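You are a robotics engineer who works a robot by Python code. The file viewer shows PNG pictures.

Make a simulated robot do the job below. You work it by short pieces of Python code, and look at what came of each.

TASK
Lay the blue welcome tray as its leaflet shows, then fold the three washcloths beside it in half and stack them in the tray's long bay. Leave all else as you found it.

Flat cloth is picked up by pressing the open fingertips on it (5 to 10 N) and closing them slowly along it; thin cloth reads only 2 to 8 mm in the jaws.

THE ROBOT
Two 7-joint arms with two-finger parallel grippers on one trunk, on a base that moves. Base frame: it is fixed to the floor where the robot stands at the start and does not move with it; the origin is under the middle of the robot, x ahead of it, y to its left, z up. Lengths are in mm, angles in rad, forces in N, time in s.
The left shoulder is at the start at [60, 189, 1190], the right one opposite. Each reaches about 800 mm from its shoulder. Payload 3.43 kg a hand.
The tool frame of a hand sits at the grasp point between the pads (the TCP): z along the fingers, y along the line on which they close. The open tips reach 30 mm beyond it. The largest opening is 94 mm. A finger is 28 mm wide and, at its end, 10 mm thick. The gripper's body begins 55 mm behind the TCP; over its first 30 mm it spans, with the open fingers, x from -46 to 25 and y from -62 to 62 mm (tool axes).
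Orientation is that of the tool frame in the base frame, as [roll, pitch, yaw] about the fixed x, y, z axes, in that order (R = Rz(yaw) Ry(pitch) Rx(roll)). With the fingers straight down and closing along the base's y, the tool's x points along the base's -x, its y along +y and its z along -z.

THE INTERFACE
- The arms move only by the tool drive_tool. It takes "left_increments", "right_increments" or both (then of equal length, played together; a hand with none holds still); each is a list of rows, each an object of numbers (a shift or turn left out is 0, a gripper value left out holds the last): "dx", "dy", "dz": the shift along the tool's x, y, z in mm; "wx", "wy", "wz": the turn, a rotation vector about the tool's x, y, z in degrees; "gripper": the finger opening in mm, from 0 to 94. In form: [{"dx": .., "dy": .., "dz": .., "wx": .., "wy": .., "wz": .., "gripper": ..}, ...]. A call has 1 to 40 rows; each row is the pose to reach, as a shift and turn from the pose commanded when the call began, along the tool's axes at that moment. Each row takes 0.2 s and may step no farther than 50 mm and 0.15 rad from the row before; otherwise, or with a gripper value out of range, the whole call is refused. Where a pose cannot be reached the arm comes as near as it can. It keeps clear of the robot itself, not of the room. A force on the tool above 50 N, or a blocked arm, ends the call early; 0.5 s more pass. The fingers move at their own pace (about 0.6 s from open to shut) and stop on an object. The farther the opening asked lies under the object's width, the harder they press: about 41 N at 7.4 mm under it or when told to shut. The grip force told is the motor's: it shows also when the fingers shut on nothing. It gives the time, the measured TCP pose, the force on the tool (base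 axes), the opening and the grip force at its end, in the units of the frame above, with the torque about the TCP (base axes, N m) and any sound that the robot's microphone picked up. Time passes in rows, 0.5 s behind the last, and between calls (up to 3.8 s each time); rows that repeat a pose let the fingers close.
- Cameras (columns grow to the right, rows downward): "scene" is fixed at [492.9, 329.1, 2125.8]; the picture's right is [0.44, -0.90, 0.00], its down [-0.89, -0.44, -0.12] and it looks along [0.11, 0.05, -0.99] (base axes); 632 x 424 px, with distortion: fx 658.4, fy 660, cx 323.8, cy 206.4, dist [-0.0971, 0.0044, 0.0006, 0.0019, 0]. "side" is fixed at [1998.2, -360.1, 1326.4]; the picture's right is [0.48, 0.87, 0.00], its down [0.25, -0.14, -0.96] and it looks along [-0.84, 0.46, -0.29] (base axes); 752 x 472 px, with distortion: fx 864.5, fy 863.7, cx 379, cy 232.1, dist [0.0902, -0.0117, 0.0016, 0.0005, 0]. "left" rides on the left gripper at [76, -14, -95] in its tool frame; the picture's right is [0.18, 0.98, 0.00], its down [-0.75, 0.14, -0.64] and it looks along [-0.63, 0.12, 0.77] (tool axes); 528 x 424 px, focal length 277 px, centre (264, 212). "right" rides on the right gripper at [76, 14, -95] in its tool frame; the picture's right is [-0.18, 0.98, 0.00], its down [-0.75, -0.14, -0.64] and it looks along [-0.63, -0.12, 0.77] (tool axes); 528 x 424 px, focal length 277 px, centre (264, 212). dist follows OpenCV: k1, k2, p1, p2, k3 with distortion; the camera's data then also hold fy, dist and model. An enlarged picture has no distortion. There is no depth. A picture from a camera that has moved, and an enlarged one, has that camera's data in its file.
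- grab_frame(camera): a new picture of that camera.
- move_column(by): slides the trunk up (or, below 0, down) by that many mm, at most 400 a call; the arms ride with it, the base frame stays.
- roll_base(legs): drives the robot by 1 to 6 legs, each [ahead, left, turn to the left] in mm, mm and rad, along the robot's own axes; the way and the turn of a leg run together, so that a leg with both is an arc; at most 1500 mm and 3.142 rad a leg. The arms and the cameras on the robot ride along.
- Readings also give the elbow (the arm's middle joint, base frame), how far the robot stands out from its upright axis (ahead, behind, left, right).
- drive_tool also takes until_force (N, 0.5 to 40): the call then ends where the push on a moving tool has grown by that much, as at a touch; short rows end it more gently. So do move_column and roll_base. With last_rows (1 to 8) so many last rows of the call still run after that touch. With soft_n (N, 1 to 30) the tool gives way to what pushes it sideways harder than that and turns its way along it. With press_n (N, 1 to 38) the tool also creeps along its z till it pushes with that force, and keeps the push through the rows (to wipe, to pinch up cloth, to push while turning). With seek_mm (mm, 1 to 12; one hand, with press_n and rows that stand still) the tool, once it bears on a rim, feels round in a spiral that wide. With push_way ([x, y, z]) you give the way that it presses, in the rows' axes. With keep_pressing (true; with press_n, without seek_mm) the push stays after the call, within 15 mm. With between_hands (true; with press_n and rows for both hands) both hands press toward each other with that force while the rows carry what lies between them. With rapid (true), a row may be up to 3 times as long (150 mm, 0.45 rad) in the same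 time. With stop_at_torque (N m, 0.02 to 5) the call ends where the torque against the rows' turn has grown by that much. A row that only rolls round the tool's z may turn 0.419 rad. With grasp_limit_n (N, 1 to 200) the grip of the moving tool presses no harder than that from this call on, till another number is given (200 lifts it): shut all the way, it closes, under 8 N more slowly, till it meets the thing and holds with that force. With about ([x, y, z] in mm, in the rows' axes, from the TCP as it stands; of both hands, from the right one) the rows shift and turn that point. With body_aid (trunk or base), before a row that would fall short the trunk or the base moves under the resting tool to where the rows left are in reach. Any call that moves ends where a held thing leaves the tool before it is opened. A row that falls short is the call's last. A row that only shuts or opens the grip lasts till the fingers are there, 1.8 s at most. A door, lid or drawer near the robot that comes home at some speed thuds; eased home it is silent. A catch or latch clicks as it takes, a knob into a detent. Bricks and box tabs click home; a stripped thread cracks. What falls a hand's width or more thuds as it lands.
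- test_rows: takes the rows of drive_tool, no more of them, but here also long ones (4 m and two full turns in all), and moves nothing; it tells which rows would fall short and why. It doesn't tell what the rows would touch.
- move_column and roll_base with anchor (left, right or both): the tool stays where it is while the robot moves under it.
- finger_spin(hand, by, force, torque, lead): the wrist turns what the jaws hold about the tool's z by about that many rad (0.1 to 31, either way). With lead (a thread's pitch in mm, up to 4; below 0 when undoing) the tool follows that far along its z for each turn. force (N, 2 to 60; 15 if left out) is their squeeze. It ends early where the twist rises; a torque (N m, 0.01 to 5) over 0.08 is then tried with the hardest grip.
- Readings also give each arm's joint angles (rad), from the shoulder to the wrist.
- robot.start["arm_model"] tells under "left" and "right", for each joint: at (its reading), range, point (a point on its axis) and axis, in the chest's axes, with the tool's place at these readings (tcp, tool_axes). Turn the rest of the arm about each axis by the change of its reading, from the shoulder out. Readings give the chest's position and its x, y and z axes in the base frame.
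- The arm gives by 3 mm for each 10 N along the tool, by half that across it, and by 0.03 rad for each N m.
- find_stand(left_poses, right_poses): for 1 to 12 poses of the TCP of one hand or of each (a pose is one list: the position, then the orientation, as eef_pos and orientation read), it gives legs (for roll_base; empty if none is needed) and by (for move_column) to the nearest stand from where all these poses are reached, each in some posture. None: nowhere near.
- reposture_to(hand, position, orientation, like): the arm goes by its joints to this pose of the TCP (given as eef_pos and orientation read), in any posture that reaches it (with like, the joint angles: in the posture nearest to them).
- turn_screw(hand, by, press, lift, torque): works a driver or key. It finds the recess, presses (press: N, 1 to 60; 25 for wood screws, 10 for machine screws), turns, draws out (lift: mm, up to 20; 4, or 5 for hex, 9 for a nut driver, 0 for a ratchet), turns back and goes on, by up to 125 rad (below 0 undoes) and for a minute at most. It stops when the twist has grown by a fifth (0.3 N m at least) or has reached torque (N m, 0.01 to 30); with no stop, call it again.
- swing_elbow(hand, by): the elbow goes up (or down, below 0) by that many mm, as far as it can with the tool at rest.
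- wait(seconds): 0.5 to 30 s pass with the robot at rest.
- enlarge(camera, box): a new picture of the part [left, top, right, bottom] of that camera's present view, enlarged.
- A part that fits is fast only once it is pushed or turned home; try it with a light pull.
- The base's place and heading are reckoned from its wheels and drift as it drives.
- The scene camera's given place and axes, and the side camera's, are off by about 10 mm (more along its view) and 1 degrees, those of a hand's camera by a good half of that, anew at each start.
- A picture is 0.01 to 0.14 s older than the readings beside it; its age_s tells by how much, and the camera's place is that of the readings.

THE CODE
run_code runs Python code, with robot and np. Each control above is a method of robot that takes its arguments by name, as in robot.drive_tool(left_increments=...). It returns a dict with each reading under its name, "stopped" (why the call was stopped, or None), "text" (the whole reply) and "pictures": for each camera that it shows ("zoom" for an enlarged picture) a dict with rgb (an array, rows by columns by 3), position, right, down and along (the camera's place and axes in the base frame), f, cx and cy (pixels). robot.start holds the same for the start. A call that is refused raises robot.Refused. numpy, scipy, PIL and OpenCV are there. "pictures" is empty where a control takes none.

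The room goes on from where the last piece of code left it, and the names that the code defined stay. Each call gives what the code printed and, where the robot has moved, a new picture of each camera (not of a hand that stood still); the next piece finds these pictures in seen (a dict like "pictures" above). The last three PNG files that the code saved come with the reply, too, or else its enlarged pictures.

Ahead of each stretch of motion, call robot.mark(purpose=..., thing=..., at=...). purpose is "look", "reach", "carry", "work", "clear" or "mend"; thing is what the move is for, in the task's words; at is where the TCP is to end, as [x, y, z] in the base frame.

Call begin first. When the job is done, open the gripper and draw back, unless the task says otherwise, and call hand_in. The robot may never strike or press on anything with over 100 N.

Request:
begin()

```text
The code runs in /workdir/runs/start0.
time: 0.0
left_eef_pos: [237.5, 497.5, 909.4]
left_orientation: [-3.131, -0.005, -3.141]
left_ft_force: [0.0, 0.0, 0.0]
left_moment: [0.0, 0.0, 0.0]
left_finger_gap: 94.0
left_finger_force: 0.0
left_joint angles: [1.051, 0.607, 0.469, 1.778, 0.0, 0.298, -1.049]
left_elbow: [183.1, 403.1, 1364.9]
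right_eef_pos: [312.8, -148.4, 930.5]
right_orientation: [-3.14, -0.011, -3.138]
right_ft_force: [0.0, 0.0, 0.0]
right_moment: [0.0, 0.0, 0.0]
right_finger_gap: 94.0
right_finger_force: 0.0
right_joint angles: [-0.155, 0.361, 0.579, 2.136, 0.002, 0.073, 0.148]
right_elbow: [261.9, -156.9, 1404.1]
trunk travel left (down, up): [-762.0, 228.0]
robot x, y, heading: [-2.6, -2.5, 0.002]
stands out: [360.0, 230.0, 560.0, 260.0]
chest position: [1.1, 1.4, 1189.2]
chest axes: [[1.0, 0.0, -0.001], [0.0, 1.0, -0.0012], [0.001, 0.0012, 1.0]]
at 0 s; pictures: scene, right, left, side
```

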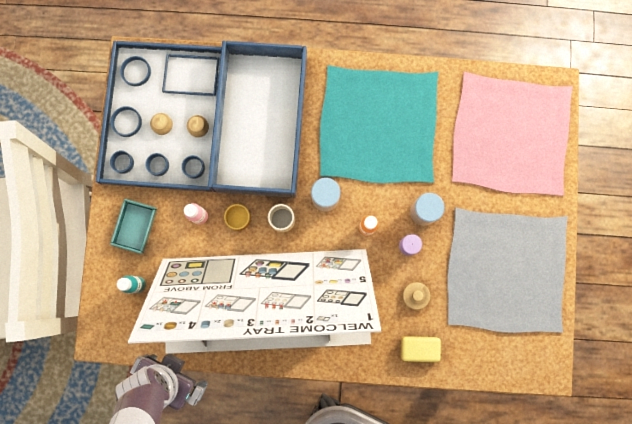

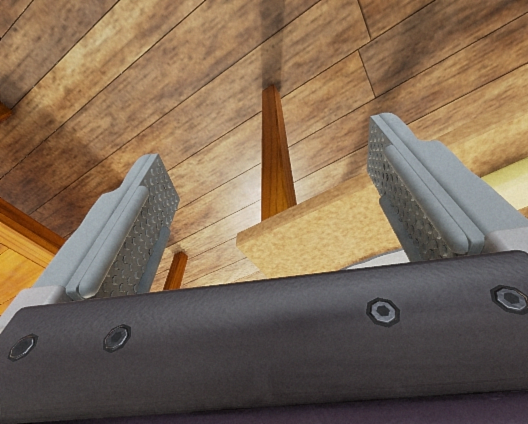

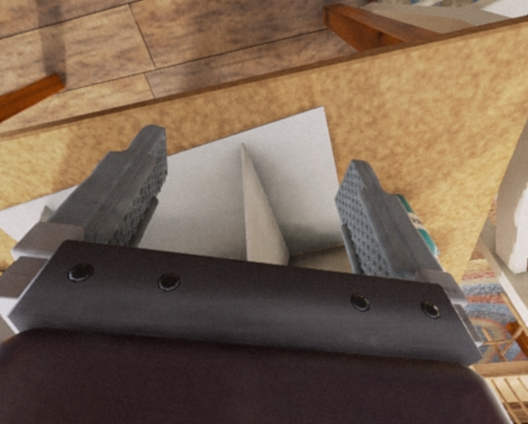

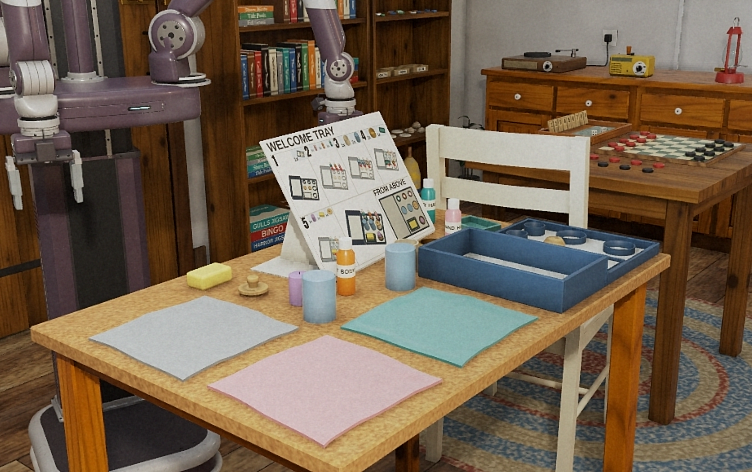

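```python
from PIL import Image
import cv2
print(robot.start.keys())
r=robot.enlarge(camera="side", box=[250,100,450,280])
print(r['text'])
print({k:(v if k!='rgb' else v.shape) for k,v in r['pictures']['zoom'].items()})
r2=robot.enlarge(camera="scene", box=[120,235,390,355])
print({k:(v if k!='rgb' else v.shape) for k,v in r2['pictures']['zoom'].items()})
Image.fromarray(r['pictures']['zoom']['rgb']).save('a.png')
Image.fromarray(r2['pictures']['zoom']['rgb'][::-1,::-1]).save('b.png')
```

```text
dict_keys(['stopped', 'text', 'time', 'left_eef_pos', 'left_orientation', 'left_ft_force', 'left_moment', 'left_finger_gap', 'left_finger_force', 'left_joint angles', 'left_elbow', 'right_eef_pos', 'right_orientation', 'right_ft_force', 'right_moment', 'right_finger_gap', 'right_finger_force', 'right_joint angles', 'right_elbow', 'trunk travel left (down, up)', 'robot x, y, heading', 'stands out', 'chest position', 'chest axes', 'pictures', 'arm_model'])
2.62 times; it has an f, cx and cy of its own
{'position': array([1998.2, -360.1, 1326.4]), 'right': array([0.4847, 0.8747, 0.    ]), 'down': array([ 0.2503, -0.1387, -0.9582]), 'along': array([-0.8381,  0.4645, -0.2861]), 'f': 2265.6, 'cx': 451.7, 'cy': 345.9, 'age_s': 0.132, 'rgb': (472, 752, 3)}
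{'position': array([ 492.9,  329.1, 2125.8]), 'right': array([ 0.4413, -0.8974,  0.    ]), 'down': array([-0.8904, -0.4379, -0.1241]), 'along': array([ 0.1114,  0.0548, -0.9923]), 'f': 1520.4, 'cx': 478.4, 'cy': 3.8, 'age_s': 0.134, 'rgb': (421, 632, 3)}
at 0 s; pictures: a.png, b.png
```

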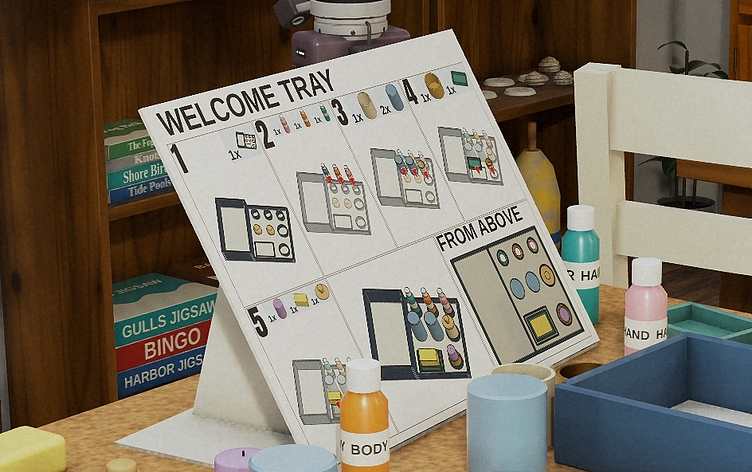

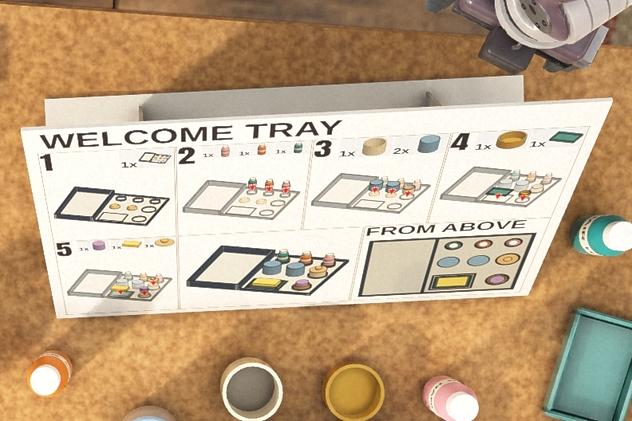

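```python
def zoom(cam, box, name, rot=False, scale=1.5):
    r=robot.enlarge(camera=cam, box=box)
    p=r['pictures']['zoom']
    im=p['rgb']
    if rot: im=im[::-1,::-1]
    im=Image.fromarray(np.ascontiguousarray(im))
    im=im.resize((int(im.width*scale),int(im.height*scale)),Image.LANCZOS)
    im.save(name)
    return p
zoom("side",[335,165,445,260],'a.png')
zoom("side",[295,115,415,195],'b.png')
zoom("side",[290,190,400,280],'c.png')
```

```text
at 0 s; pictures: a.png, b.png, c.png
```

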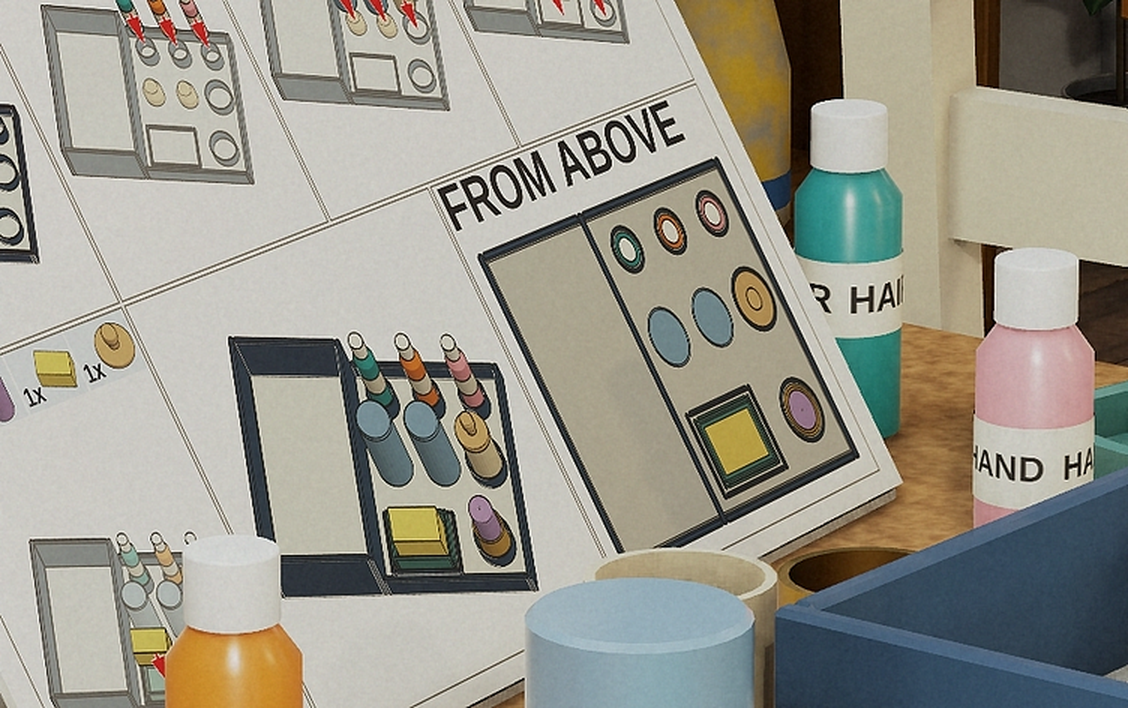

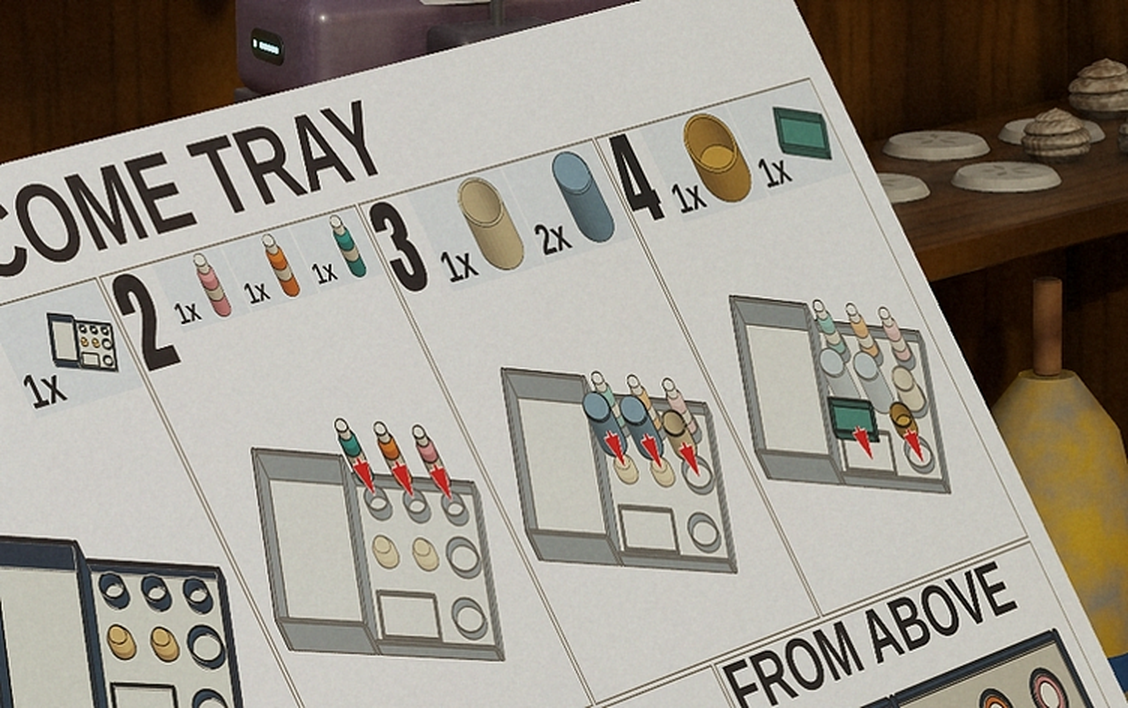

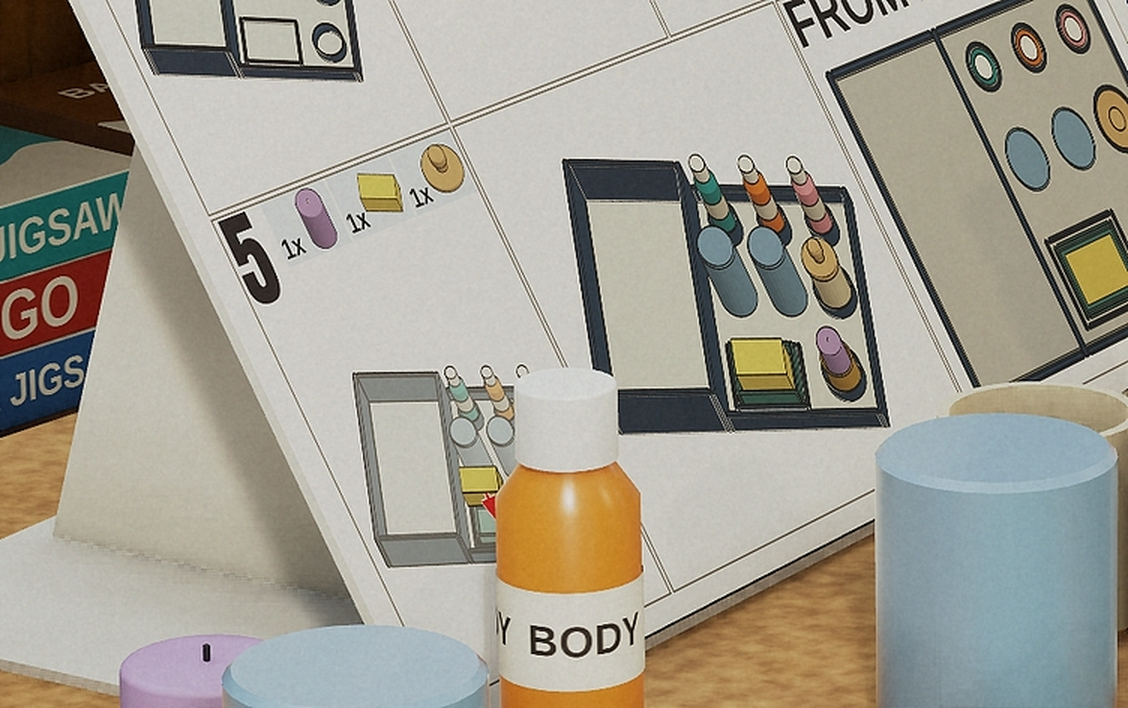

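```python
zoom("scene",[150,245,255,305],'a.png',True,2)
zoom("scene",[130,280,260,345],'b.png',True,2)
zoom("scene",[235,245,385,340],'c.png',True,2)
```

```text
at 0 s; pictures: a.png, b.png, c.png
```

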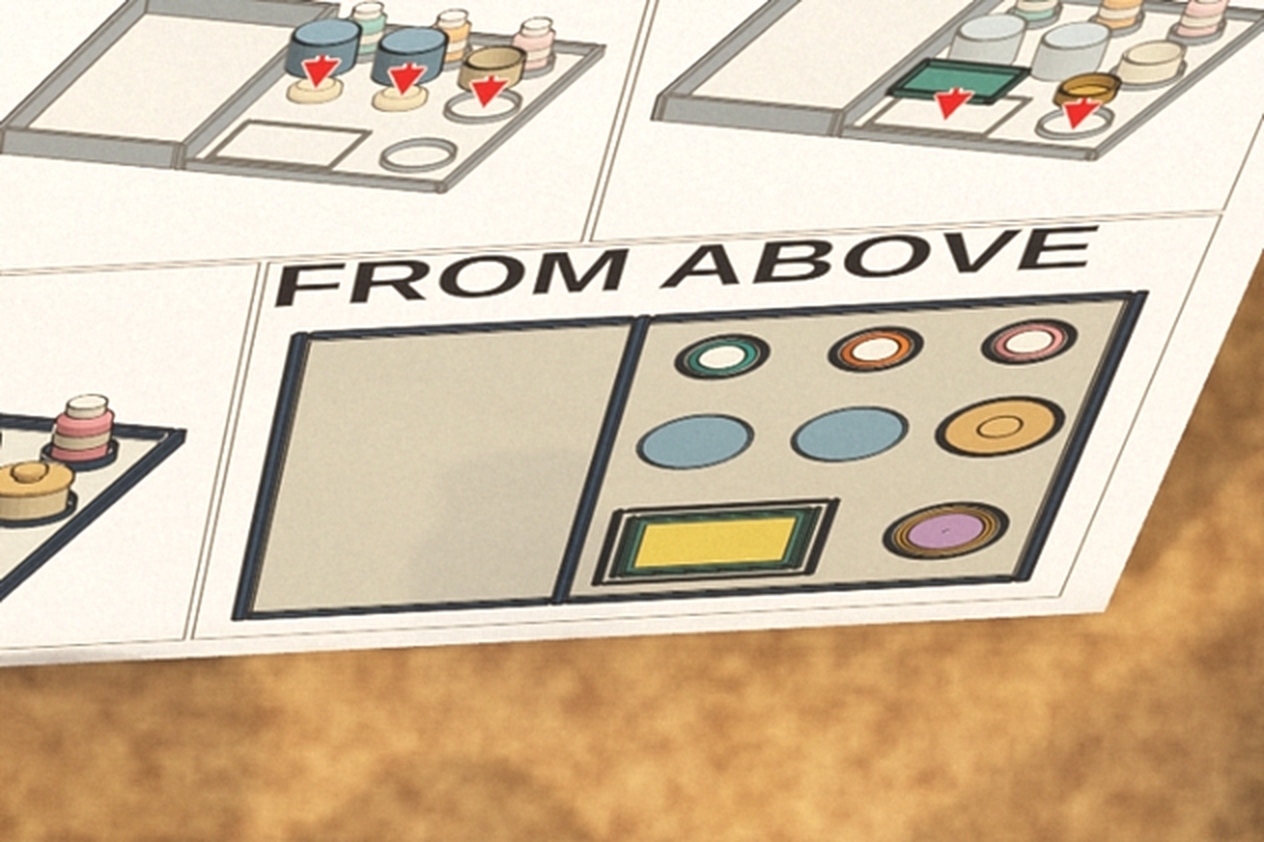

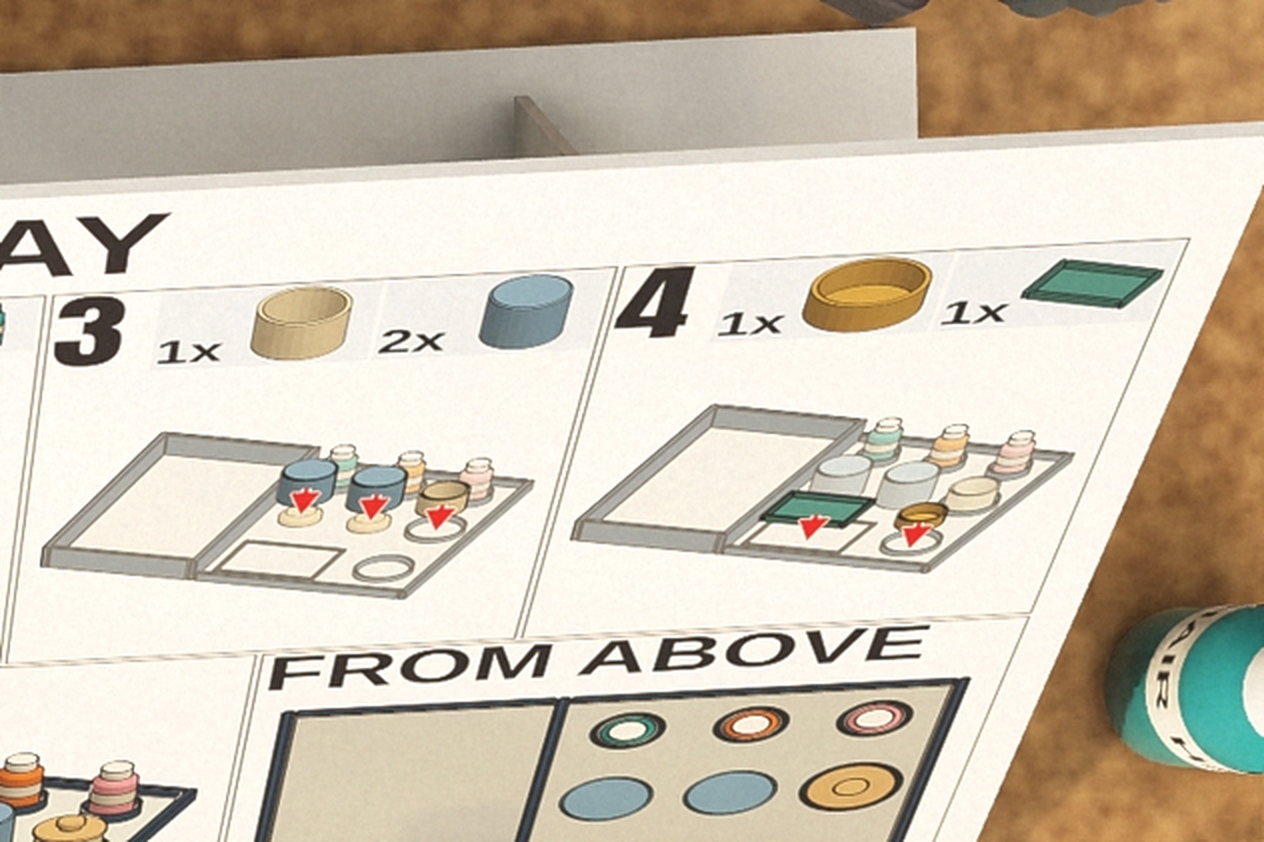

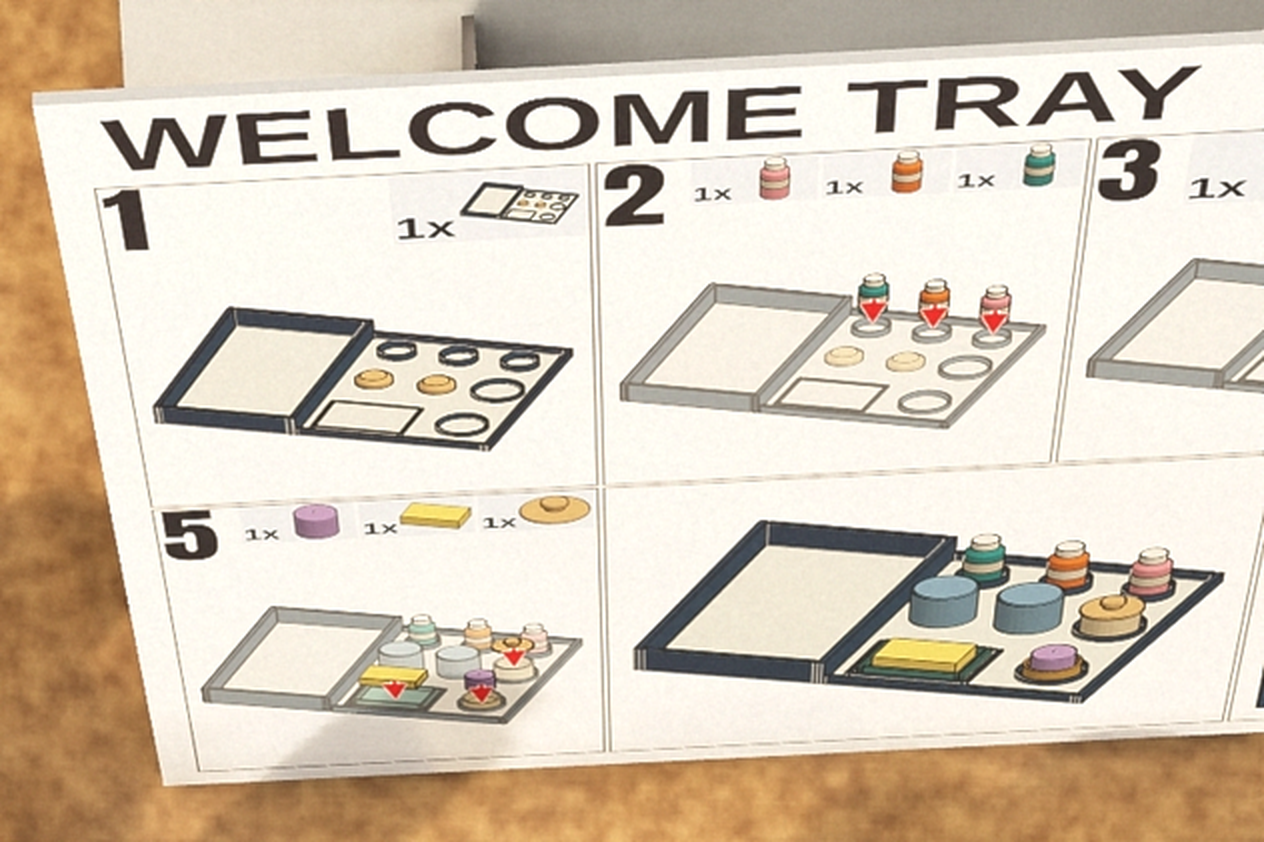

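```python
Z={}
Z['tray']=zoom("scene",[90,30,320,200],'a.png',False,2)
Z['itemsL']=zoom("scene",[95,175,305,305],'b.png',False,2)
Z['itemsR']=zoom("scene",[290,165,470,375],'c.png',False,2)
for k in Z: print(k,{a:b for a,b in Z[k].items() if a!='rgb'})
print({k:{a:b for a,b in v.items() if a!='rgb'} for k,v in robot.start['pictures'].items()})
print(robot.start['arm_model'])
```

```text
tray {'position': array([ 492.9,  329.1, 2125.8]), 'right': array([ 0.4413, -0.8974,  0.    ]), 'down': array([-0.8904, -0.4379, -0.1241]), 'along': array([ 0.1114,  0.0548, -0.9923]), 'f': 1598.8, 'cx': 610.9, 'cy': 436.9, 'age_s': 0.134}
itemsL {'position': array([ 492.9,  329.1, 2125.8]), 'right': array([ 0.4413, -0.8974,  0.    ]), 'down': array([-0.8904, -0.4379, -0.1241]), 'along': array([ 0.1114,  0.0548, -0.9923]), 'f': 1947.2, 'cx': 687.7, 'cy': 109.9, 'age_s': 0.134}
itemsR {'position': array([ 492.9,  329.1, 2125.8]), 'right': array([ 0.4413, -0.8974,  0.    ]), 'down': array([-0.8904, -0.4379, -0.1241]), 'along': array([ 0.1114,  0.0548, -0.9923]), 'f': 1312.8, 'cx': 202.8, 'cy': 82.6, 'age_s': 0.134}
{'scene': {'position': array([ 492.9,  329.1, 2125.8]), 'right': array([ 0.4413, -0.8974,  0.    ]), 'down': array([-0.8904, -0.4379, -0.1241]), 'along': array([ 0.1114,  0.0548, -0.9923]), 'f': 658.4, 'cx': 323.8, 'cy': 206.4, 'fy': 660.0, 'dist': array([-0.0971,  0.0044,  0.0006,  0.0019,  0.    ]), 'model': 'radial', 'age_s': 0.134}, 'right': {'position': array([ 237. , -134.3, 1026.5]), 'right': array([ 0.1811,  0.9835, -0.0039]), 'down': array([ 0.7607, -0.1376,  0.6344]), 'along': array([ 0.6233, -0.1178, -0.7731]), 'f': 277.0, 'cx': 264.0, 'cy': 212.0, 'age_s': 0.124}, 'left': {'position': array([ 162.2,  483.1, 1004. ]), 'right': array([-0.1839,  0.9829, -0.0087]), 'down':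 array([0.7578, 0.1474, 0.6355]), 'along': array([ 0.626 ,  0.1104, -0.772 ]), 'f': 277.0, 'cx': 264.0, 'cy': 212.0, 'age_s': 0.125}, 'side': {'position': array([1998.2, -360.1, 1326.4]), 'right': array([0.4847, 0.8747, 0.    ]), 'down': array([ 0.2503, -0.1387, -0.9582]), 'along': array([-0.8381,  0.4645, -0.2861]), 'f': 864.5, 'cx': 379.0, 'cy': 232.1, 'fy': 863.7, 'dist': array([ 0.0902, -0.0117,  0.0016,  0.0005,  0.    ]), 'model': 'radial', 'age_s': 0.132}}
{'left': {'at': [1.04999, 0.60685, 0.4688, 1.77814, 0.00035, 0.2981, -1.04982], 'range': [[-2.25147, 2.25147], [-0.31416, 2.70526], [-0.45379, 1.65806], [0.03491, 2.56563], [-2.86234, 2.86234], [-2.00713, 0.95993], [-3.00197, 3.00197]], 'point': [[58.9, 187.6, -99.3], [58.8, 187.4, 0.7], [103.7, 265.8, 131.2], [181.4, 401.2, 176.4], [210.2, 451.5, 103.4], [236.4, 497.0, -72.9], [236.1, 496.5, -142.9]], 'axis': [[-0.001, -0.0012, 1.0], [-0.8674, 0.4976, -0.0003], [-0.8674, 0.4976, -0.0003], [-0.8674, 0.4976, -0.0003], [-0.1423, -0.2475, 0.9584], [-0.8676, 0.4972, -0.0004], [0.004, 0.0077, 1.0]], 'slides': [False, False, False, False, False, False, False], 'tcp': [235.6, 495.4, -277.9], 'tool_axes': [[-1.0, -0.0006, 0.004], [-0.0006, 1.0, -0.0077], [-0.004, -0.0077, -1.0]]}, 'right': {'at': [-0.15499, 0.36076, 0.5798, 2.13646, 0.00209, 0.07383, 0.14923], 'range': [[-2.25147, 2.25147], [-0.31416, 2.70526], [-0.45379, 1.65806], [0.03491, 2.56563], [-2.86234, 2.86234], [-2.00713, 0.95993], [-3.00197, 3.00197]], 'point': [[58.9, -190.1, -99.8], [58.8, -190.2, 0.2], [114.0, -181.7, 148.8], [260.9, -158.8, 214.6], [300.7, -152.5, 130.5], [312.6, -150.5, -53.0], [312.1, -150.5, -123.0]], 'axis': [[0.001, 0.0012, -1.0], [-0.1544, 0.988, 0.001], [-0.1544, 0.988, 0.001], [-0.1544, 0.988, 0.001], [0.0649, 0.0112, -0.9978], [-0.1523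, 0.9883, 0.0011], [-0.0079, -0.0001, -1.0]], 'slides': [False, False, False, False, False, False, False], 'tcp': [311.0, -150.5, -258.0], 'tool_axes': [[-1.0, -0.0038, 0.0079], [-0.0038, 1.0, 0.0], [-0.0079, -0.0001, -1.0]]}}
at 0 s; pictures: a.png, b.png, c.png
```

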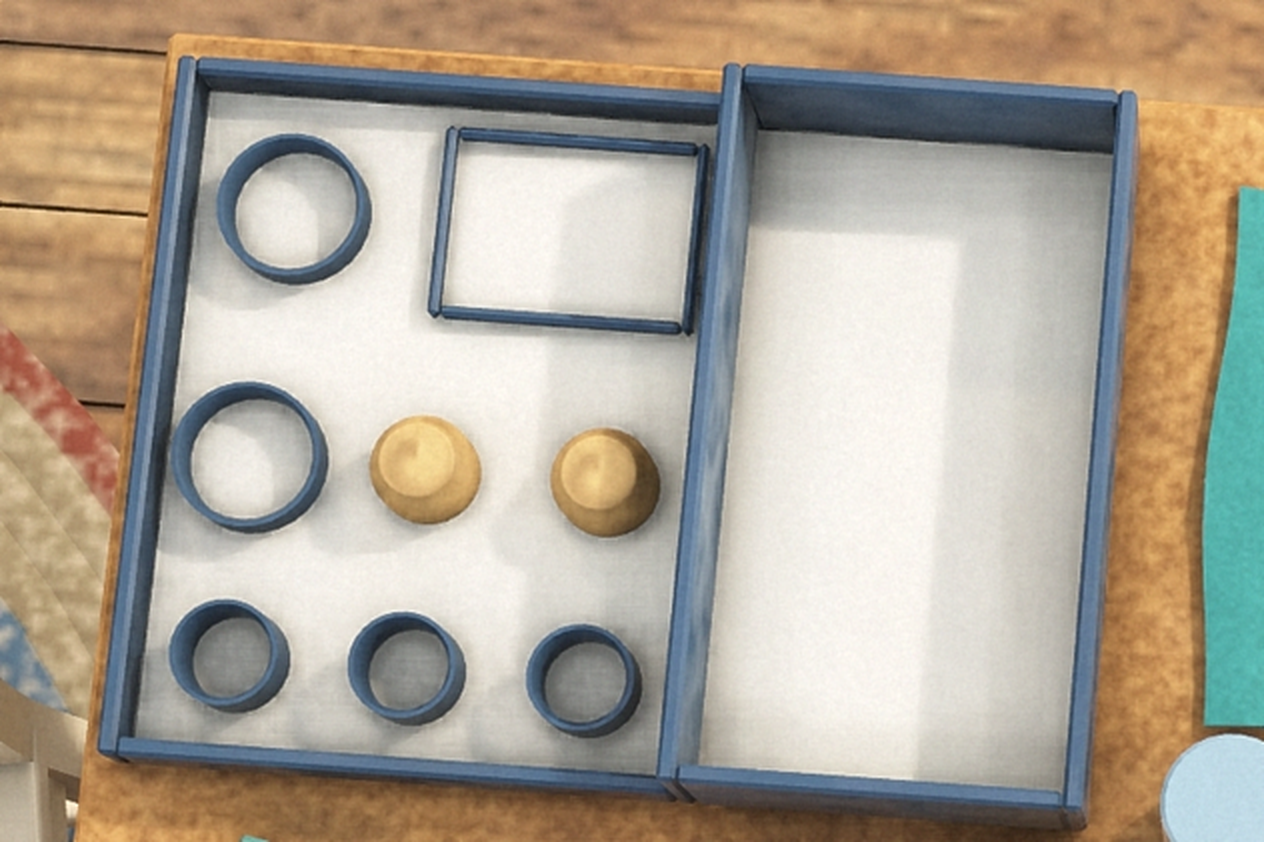

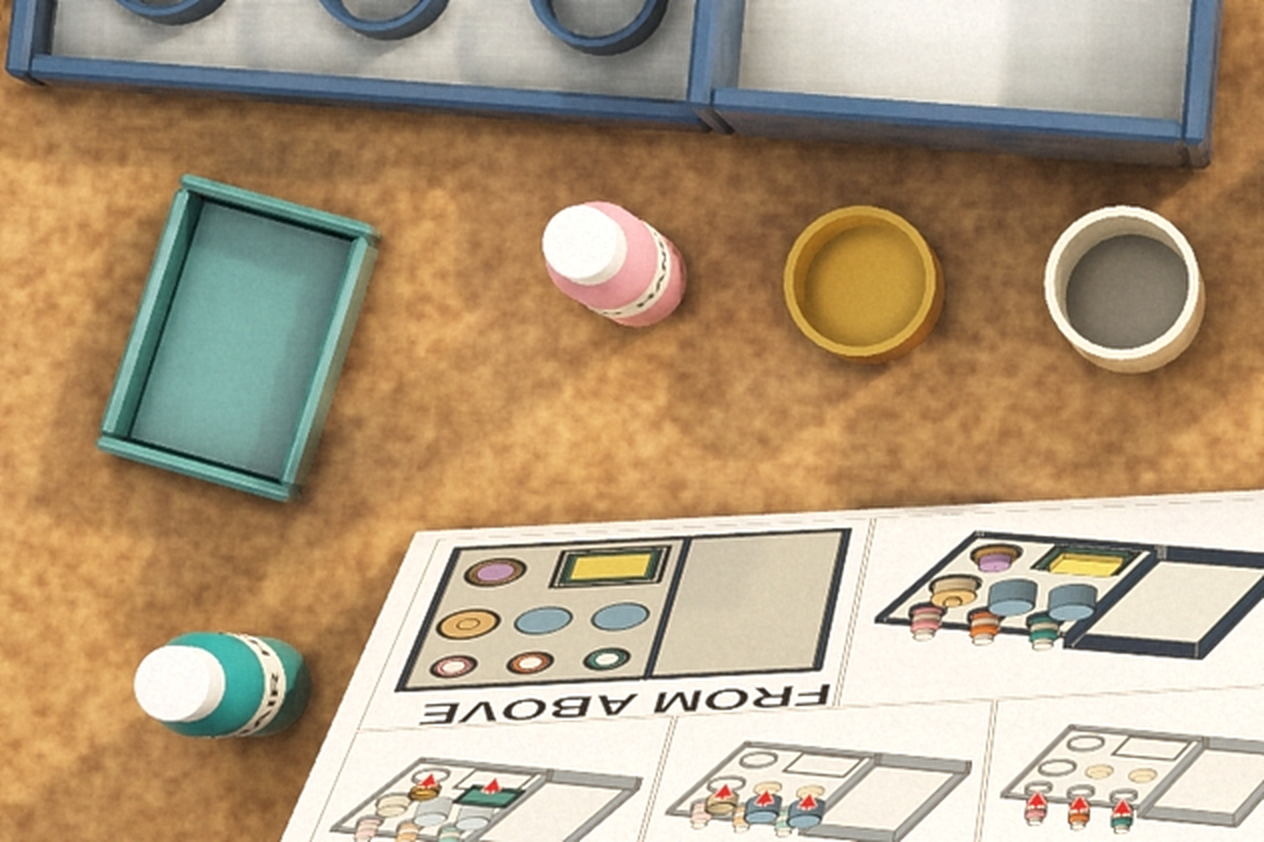

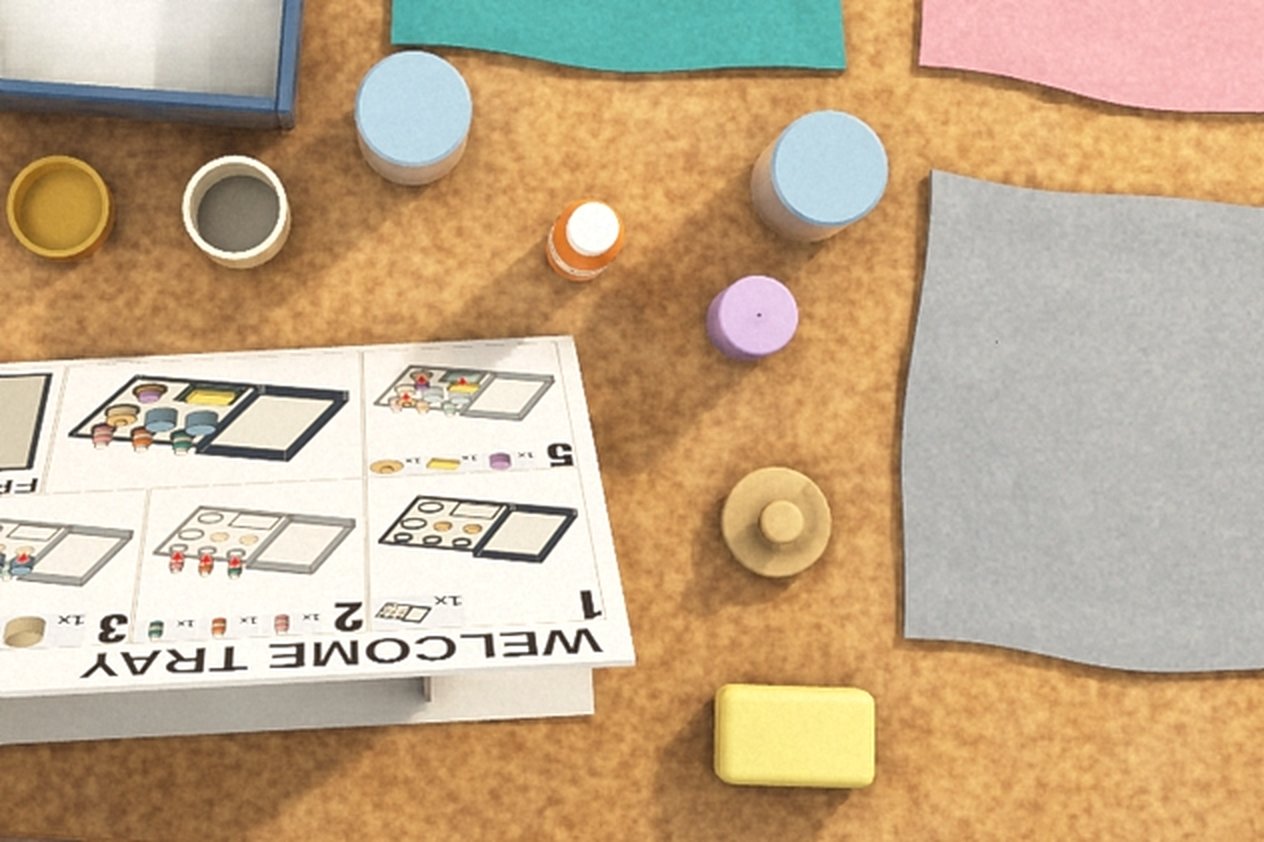

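```python
Z['s_tray']=zoom("side",[480,195,680,320],'a.png',False,1.7)
Z['s_items']=zoom("side",[370,165,530,300],'b.png',False,1.7)
Z['s_items2']=zoom("side",[175,225,375,335],'c.png',False,1.7)
for k in Z: print(k,{a:b for a,b in Z[k].items() if a in('f','cx','cy')})
```

```text
tray {'f': 1598.8, 'cx': 610.9, 'cy': 436.9}
itemsL {'f': 1947.2, 'cx': 687.7, 'cy': 109.9}
itemsR {'f': 1312.8, 'cx': 202.8, 'cy': 82.6}
s_tray {'f': 3265.5, 'cx': -376.7, 'cy': 140.1}
s_items {'f': 3019.5, 'cx': 128.7, 'cy': 234.4}
s_items2 {'f': 3265.6, 'cx': 767.0, 'cy': 55.1}
at 0 s; pictures: a.png, b.png, c.png
```

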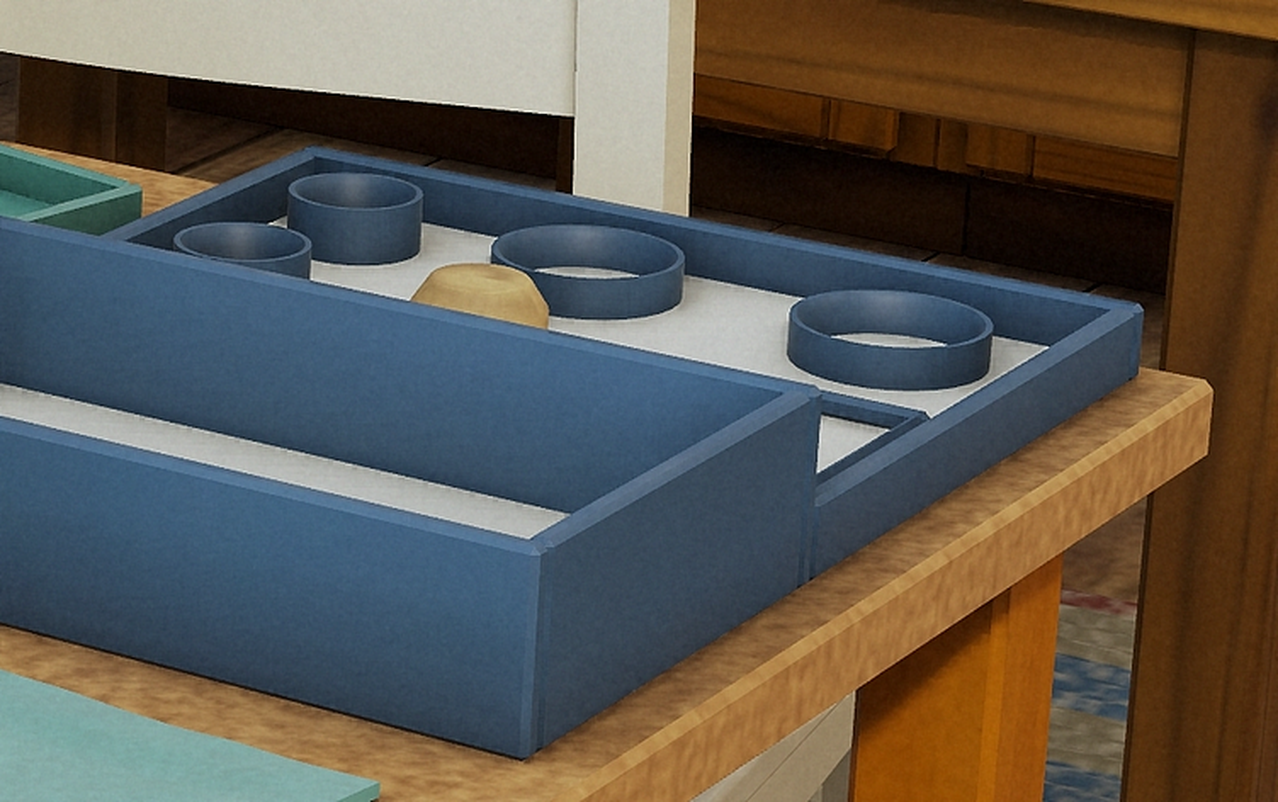

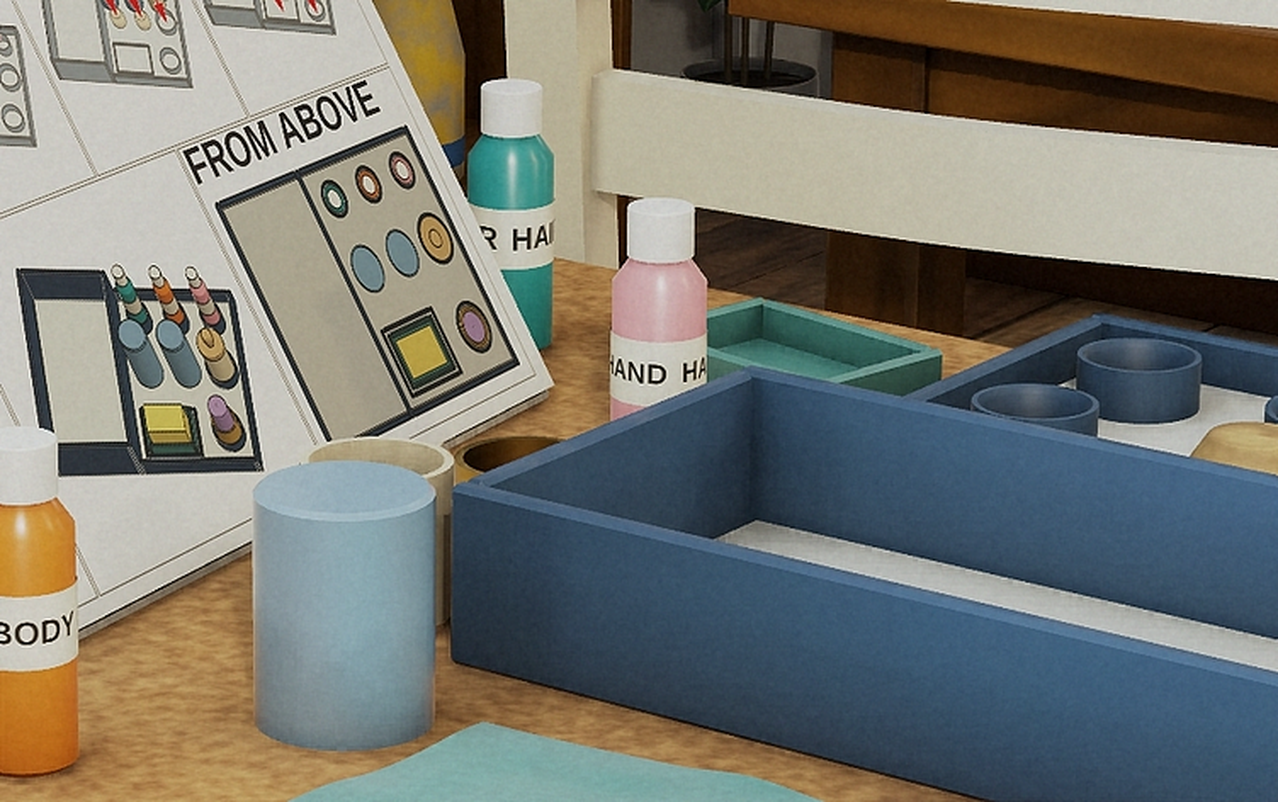

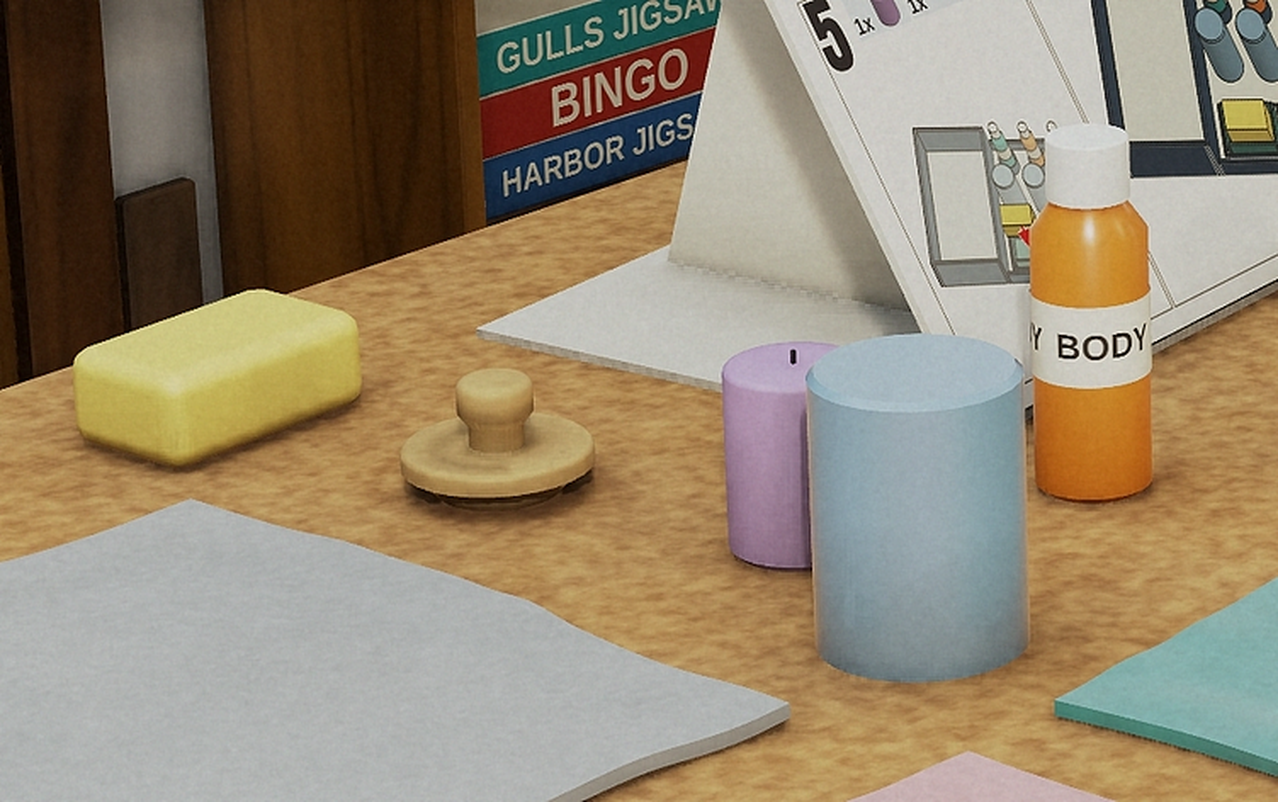

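```python
from scipy.spatial.transform import Rotation as Rot
from scipy.optimize import least_squares
def ray(p,u,v,s=1.0):
    u=(u+0.5)/s-0.5; v=(v+0.5)/s-0.5
    x=(u-p['cx'])/p['f']; y=(v-p['cy'])/p.get('fy',p['f'])
    if 'dist' in p:
        xy=cv2.undistortPoints(np.array([[[x,y]]],float),np.eye(3),np.array(p['dist'],float))[0,0]; x,y=xy
    d=np.array(p['along'])+x*np.array(p['right'])+y*np.array(p['down'])
    return np.array(p['position'],float), d/np.linalg.norm(d)
def tri(*rays):
    A=np.zeros((3,3));b=np.zeros(3)
    for o,d in rays:
        M=np.eye(3)-np.outer(d,d);A+=M;b+=M@o
    X=np.linalg.solve(A,b)
    return X,[float(np.linalg.norm((np.eye(3)-np.outer(d,d))@(X-o))) for o,d in rays]
def onz(r,z):
    o,d=r; return o+d*(z-o[2])/d[2]
S0=robot.start['pictures']
corr={
'bayFR':(('tray',1134,94,2),('s_tray',538,548,1.7)),
'bayFL':(('tray',727,66,2),('s_tray',819,390,1.7)),
'lowFL':(('tray',181,59,2),('s_tray',1140,305,1.7)),
'lowNL':(('tray',101,753,2),('s_tray',310,148,1.7)),
'ringPink':(('tray',225,654,2),('s_tray',355,190,1.7)),
'ringOr':(('tray',404,666,2),('s_tray',243,240,1.7)),
'ringJar':(('tray',246,455,2),('s_tray',588,250,1.7)),
'ringHold':(('tray',291,206,2),('s_tray',890,318,1.7)),
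'peg2':(('tray',417,457,2),('s_tray',481,277,1.7)),
'bayNR':(('tray',1084,808,2),('s_items',455,486,1.7)),
'pinkcap':(('itemsL',581,242,2),('s_items',661,206,1.7)),
'tealcap':(('itemsL',172,683,2),('s_items',511,86,1.7)),
'orcap':(('itemsR',594,227,2),('s_items2',1086,136,1.7)),
'tumb1':(('itemsR',414,108,2),('s_items',344,487,1.7)),
'tumb2':(('itemsR',829,168,2),('s_items2',914,371,1.7)),
'candle':(('itemsR',759,316,2),('s_items2',793,362,1.7)),
'lidknob':(('itemsR',782,521,2),('s_items2',494,380,1.7)),
'jar':(('itemsL',1122,284,2),('s_items',378,458,1.7)),
'greyc':(('itemsR',932,171,2),('s_items2',789,703,1.7)),
'greyc2':(('itemsR',905,637,2),('s_items2',191,500,1.7)),
'tealc':(('itemsR',845,68,2),('s_items2',1056,700,1.7)),
'pinkc':(('itemsR',920,65,2),('s_items2',968,752,1.7)),
'tealc2':(('itemsR',392,43,2),('s_items',482,723,1.7)),
'leafbase':(('itemsR',593,713,2),('s_items2',477,331,1.7)),
'dishc':(('itemsL',186,178,2),('s_items',941,352,1.7)),
'dishc2':(('itemsL',99,443,2),('s_items',762,299,1.7)),
}
for k,(a,b) in corr.items():
    X,e=tri(ray(Z[a[0]],*a[1:]),ray(Z[b[0]],*b[1:]))
    print(k,X.round(1),np.round(e,1))
for k,a,b in [('tableFL',(111,39),(670,256)),('tableNR',(572,396),(31,328)),('leafTopR',(381,332),(259,143)),('leafTopL',(128,342),(379,112))]:
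    X,e=tri(ray(S0['scene'],*a),ray(S0['side'],*b)); print(k,X.round(1),np.round(e,1))
```

```text
bayFR [926.  587.1 821.3] [6.1 6.1]
bayFL [861.  747.8 821.1] [6.1 6.1]
lowFL [769.  974.9 786.8] [7.1 7.1]
lowNL [484.  859.9 786.1] [7.7 7.7]
ringPink [544.7 831.5 789.8] [7.6 7.6]
ringOr [573.7 760.7 789.7] [7.5 7.5]
ringJar [625.6 866.7 784. ] [7.4 7.4]
ringHold [732.  901.7 783.6] [7.1 7.1]
peg2 [655.5 796.  793.4] [6.3 6.3]
bayNR [642.4 470.7 821.5] [7.2 7.2]
pinkcap [517.1 633.8 866.3] [6.7 6.7]
tealcap [332.7 685.8 866.9] [7.1 7.1]
orcap [650.3 309.5 864.8] [5.9 5.9]
tumb1 [668.2 414.9 837.2] [6.2 6.2]
tumb2 [731.6 217.1 835.4] [5.8 5.8]
candle [652.7 215.8 814. ] [6.5 6.5]
lidknob [566.9 159.6 792.1] [6.6 6.6]
jar [586.  475.3 815.1] [7.1 7.1]
greyc [767.  162.5 764.9] [6.5 6.5]
greyc2 [542.9  75.1 763.3] [7.3 7.3]
tealc [796.6 225.5 763.5] [5.9 5.9]
pinkc [815.4 191.  763.4] [6. 6.]
tealc2 [703.9 445.  764.3] [6.2 6.2]
leafbase [438.3 201.4 761.2] [7.3 7.3]
dishc [478.2 789.4 779.9] [7.8 7.8]
dishc2 [383.4 772.3 780.4] [7.8 7.8]
tableFL [778.2 998.4 756.3] [8.5 8.5]
tableNR [ 521.7 -218.3  755.7] [9.6 9.6]
leafTopR [ 473.4  218.7 1020.6] [6.5 6.5]
leafTopL [ 271.6  589.1 1023.6] [6.8 6.8]
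at 0 s; pictures: none, as the robot has not moved
```

```python
Z['s_base']=zoom("side",[0,200,376,472],'a.png',False,1.7)
Z['s_under']=zoom("side",[376,220,752,472],'b.png',False,1.7)
Z['s_rob']=zoom("side",[0,0,400,250],'c.png',False,1.7)
for k in Z: print(k,{a:b for a,b in Z[k].items() if a in('f','cx','cy')})
TH=np.radians(22.1)
A=np.array([np.cos(TH),np.sin(TH),0]);L=np.array([-np.sin(TH),np.cos(TH),0])
def T(X): return np.array([X@A,X@L,X[2]])
def B(a,l,z): return a*A+l*L+np.array([0,0,z])
for k,(a,b) in corr.items():
    X,e=tri(ray(Z[a[0]],*a[1:]),ray(Z[b[0]],*b[1:]))
    print(k,T(X).round(0))
```

```text
tray {'f': 1598.8, 'cx': 610.9, 'cy': 436.9}
itemsL {'f': 1947.2, 'cx': 687.7, 'cy': 109.9}
itemsR {'f': 1312.8, 'cx': 202.8, 'cy': 82.6}
s_tray {'f': 3265.5, 'cx': -376.7, 'cy': 140.1}
s_items {'f': 3019.5, 'cx': 128.7, 'cy': 234.4}
s_items2 {'f': 3265.6, 'cx': 767.0, 'cy': 55.1}
s_base {'f': 1507.9, 'cx': 669.9, 'cy': 56.0}
s_under {'f': 1628.5, 'cx': 33.1, 'cy': 22.8}
s_rob {'f': 1637.0, 'cx': 709.3, 'cy': 437.6}
bayFR [1079.  196.  821.]
bayFL [1079.  369.  821.]
lowFL [1079.  614.  787.]
lowNL [772. 615. 786.]
ringPink [818. 565. 790.]
ringOr [818. 489. 790.]
ringJar [906. 568. 784.]
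ringHold [1018.  560.  784.]
peg2 [907. 491. 793.]
bayNR [772. 194. 822.]
pinkcap [718. 393. 866.]
tealcap [566. 510. 867.]
orcap [719.  42. 865.]
tumb1 [775. 133. 837.]
tumb2 [760. -74. 835.]
candle [686. -46. 814.]
lidknob [585. -65. 792.]
jar [722. 220. 815.]
greyc [ 772. -138.  765.]
greyc2 [ 531. -135.  763.]
tealc [823. -91. 763.]
pinkc [ 827. -130.  763.]
tealc2 [820. 148. 764.]
leafbase [482.  22. 761.]
dishc [740. 551. 780.]
dishc2 [646. 571. 780.]
at 0 s; pictures: a.png, b.png, c.png
```

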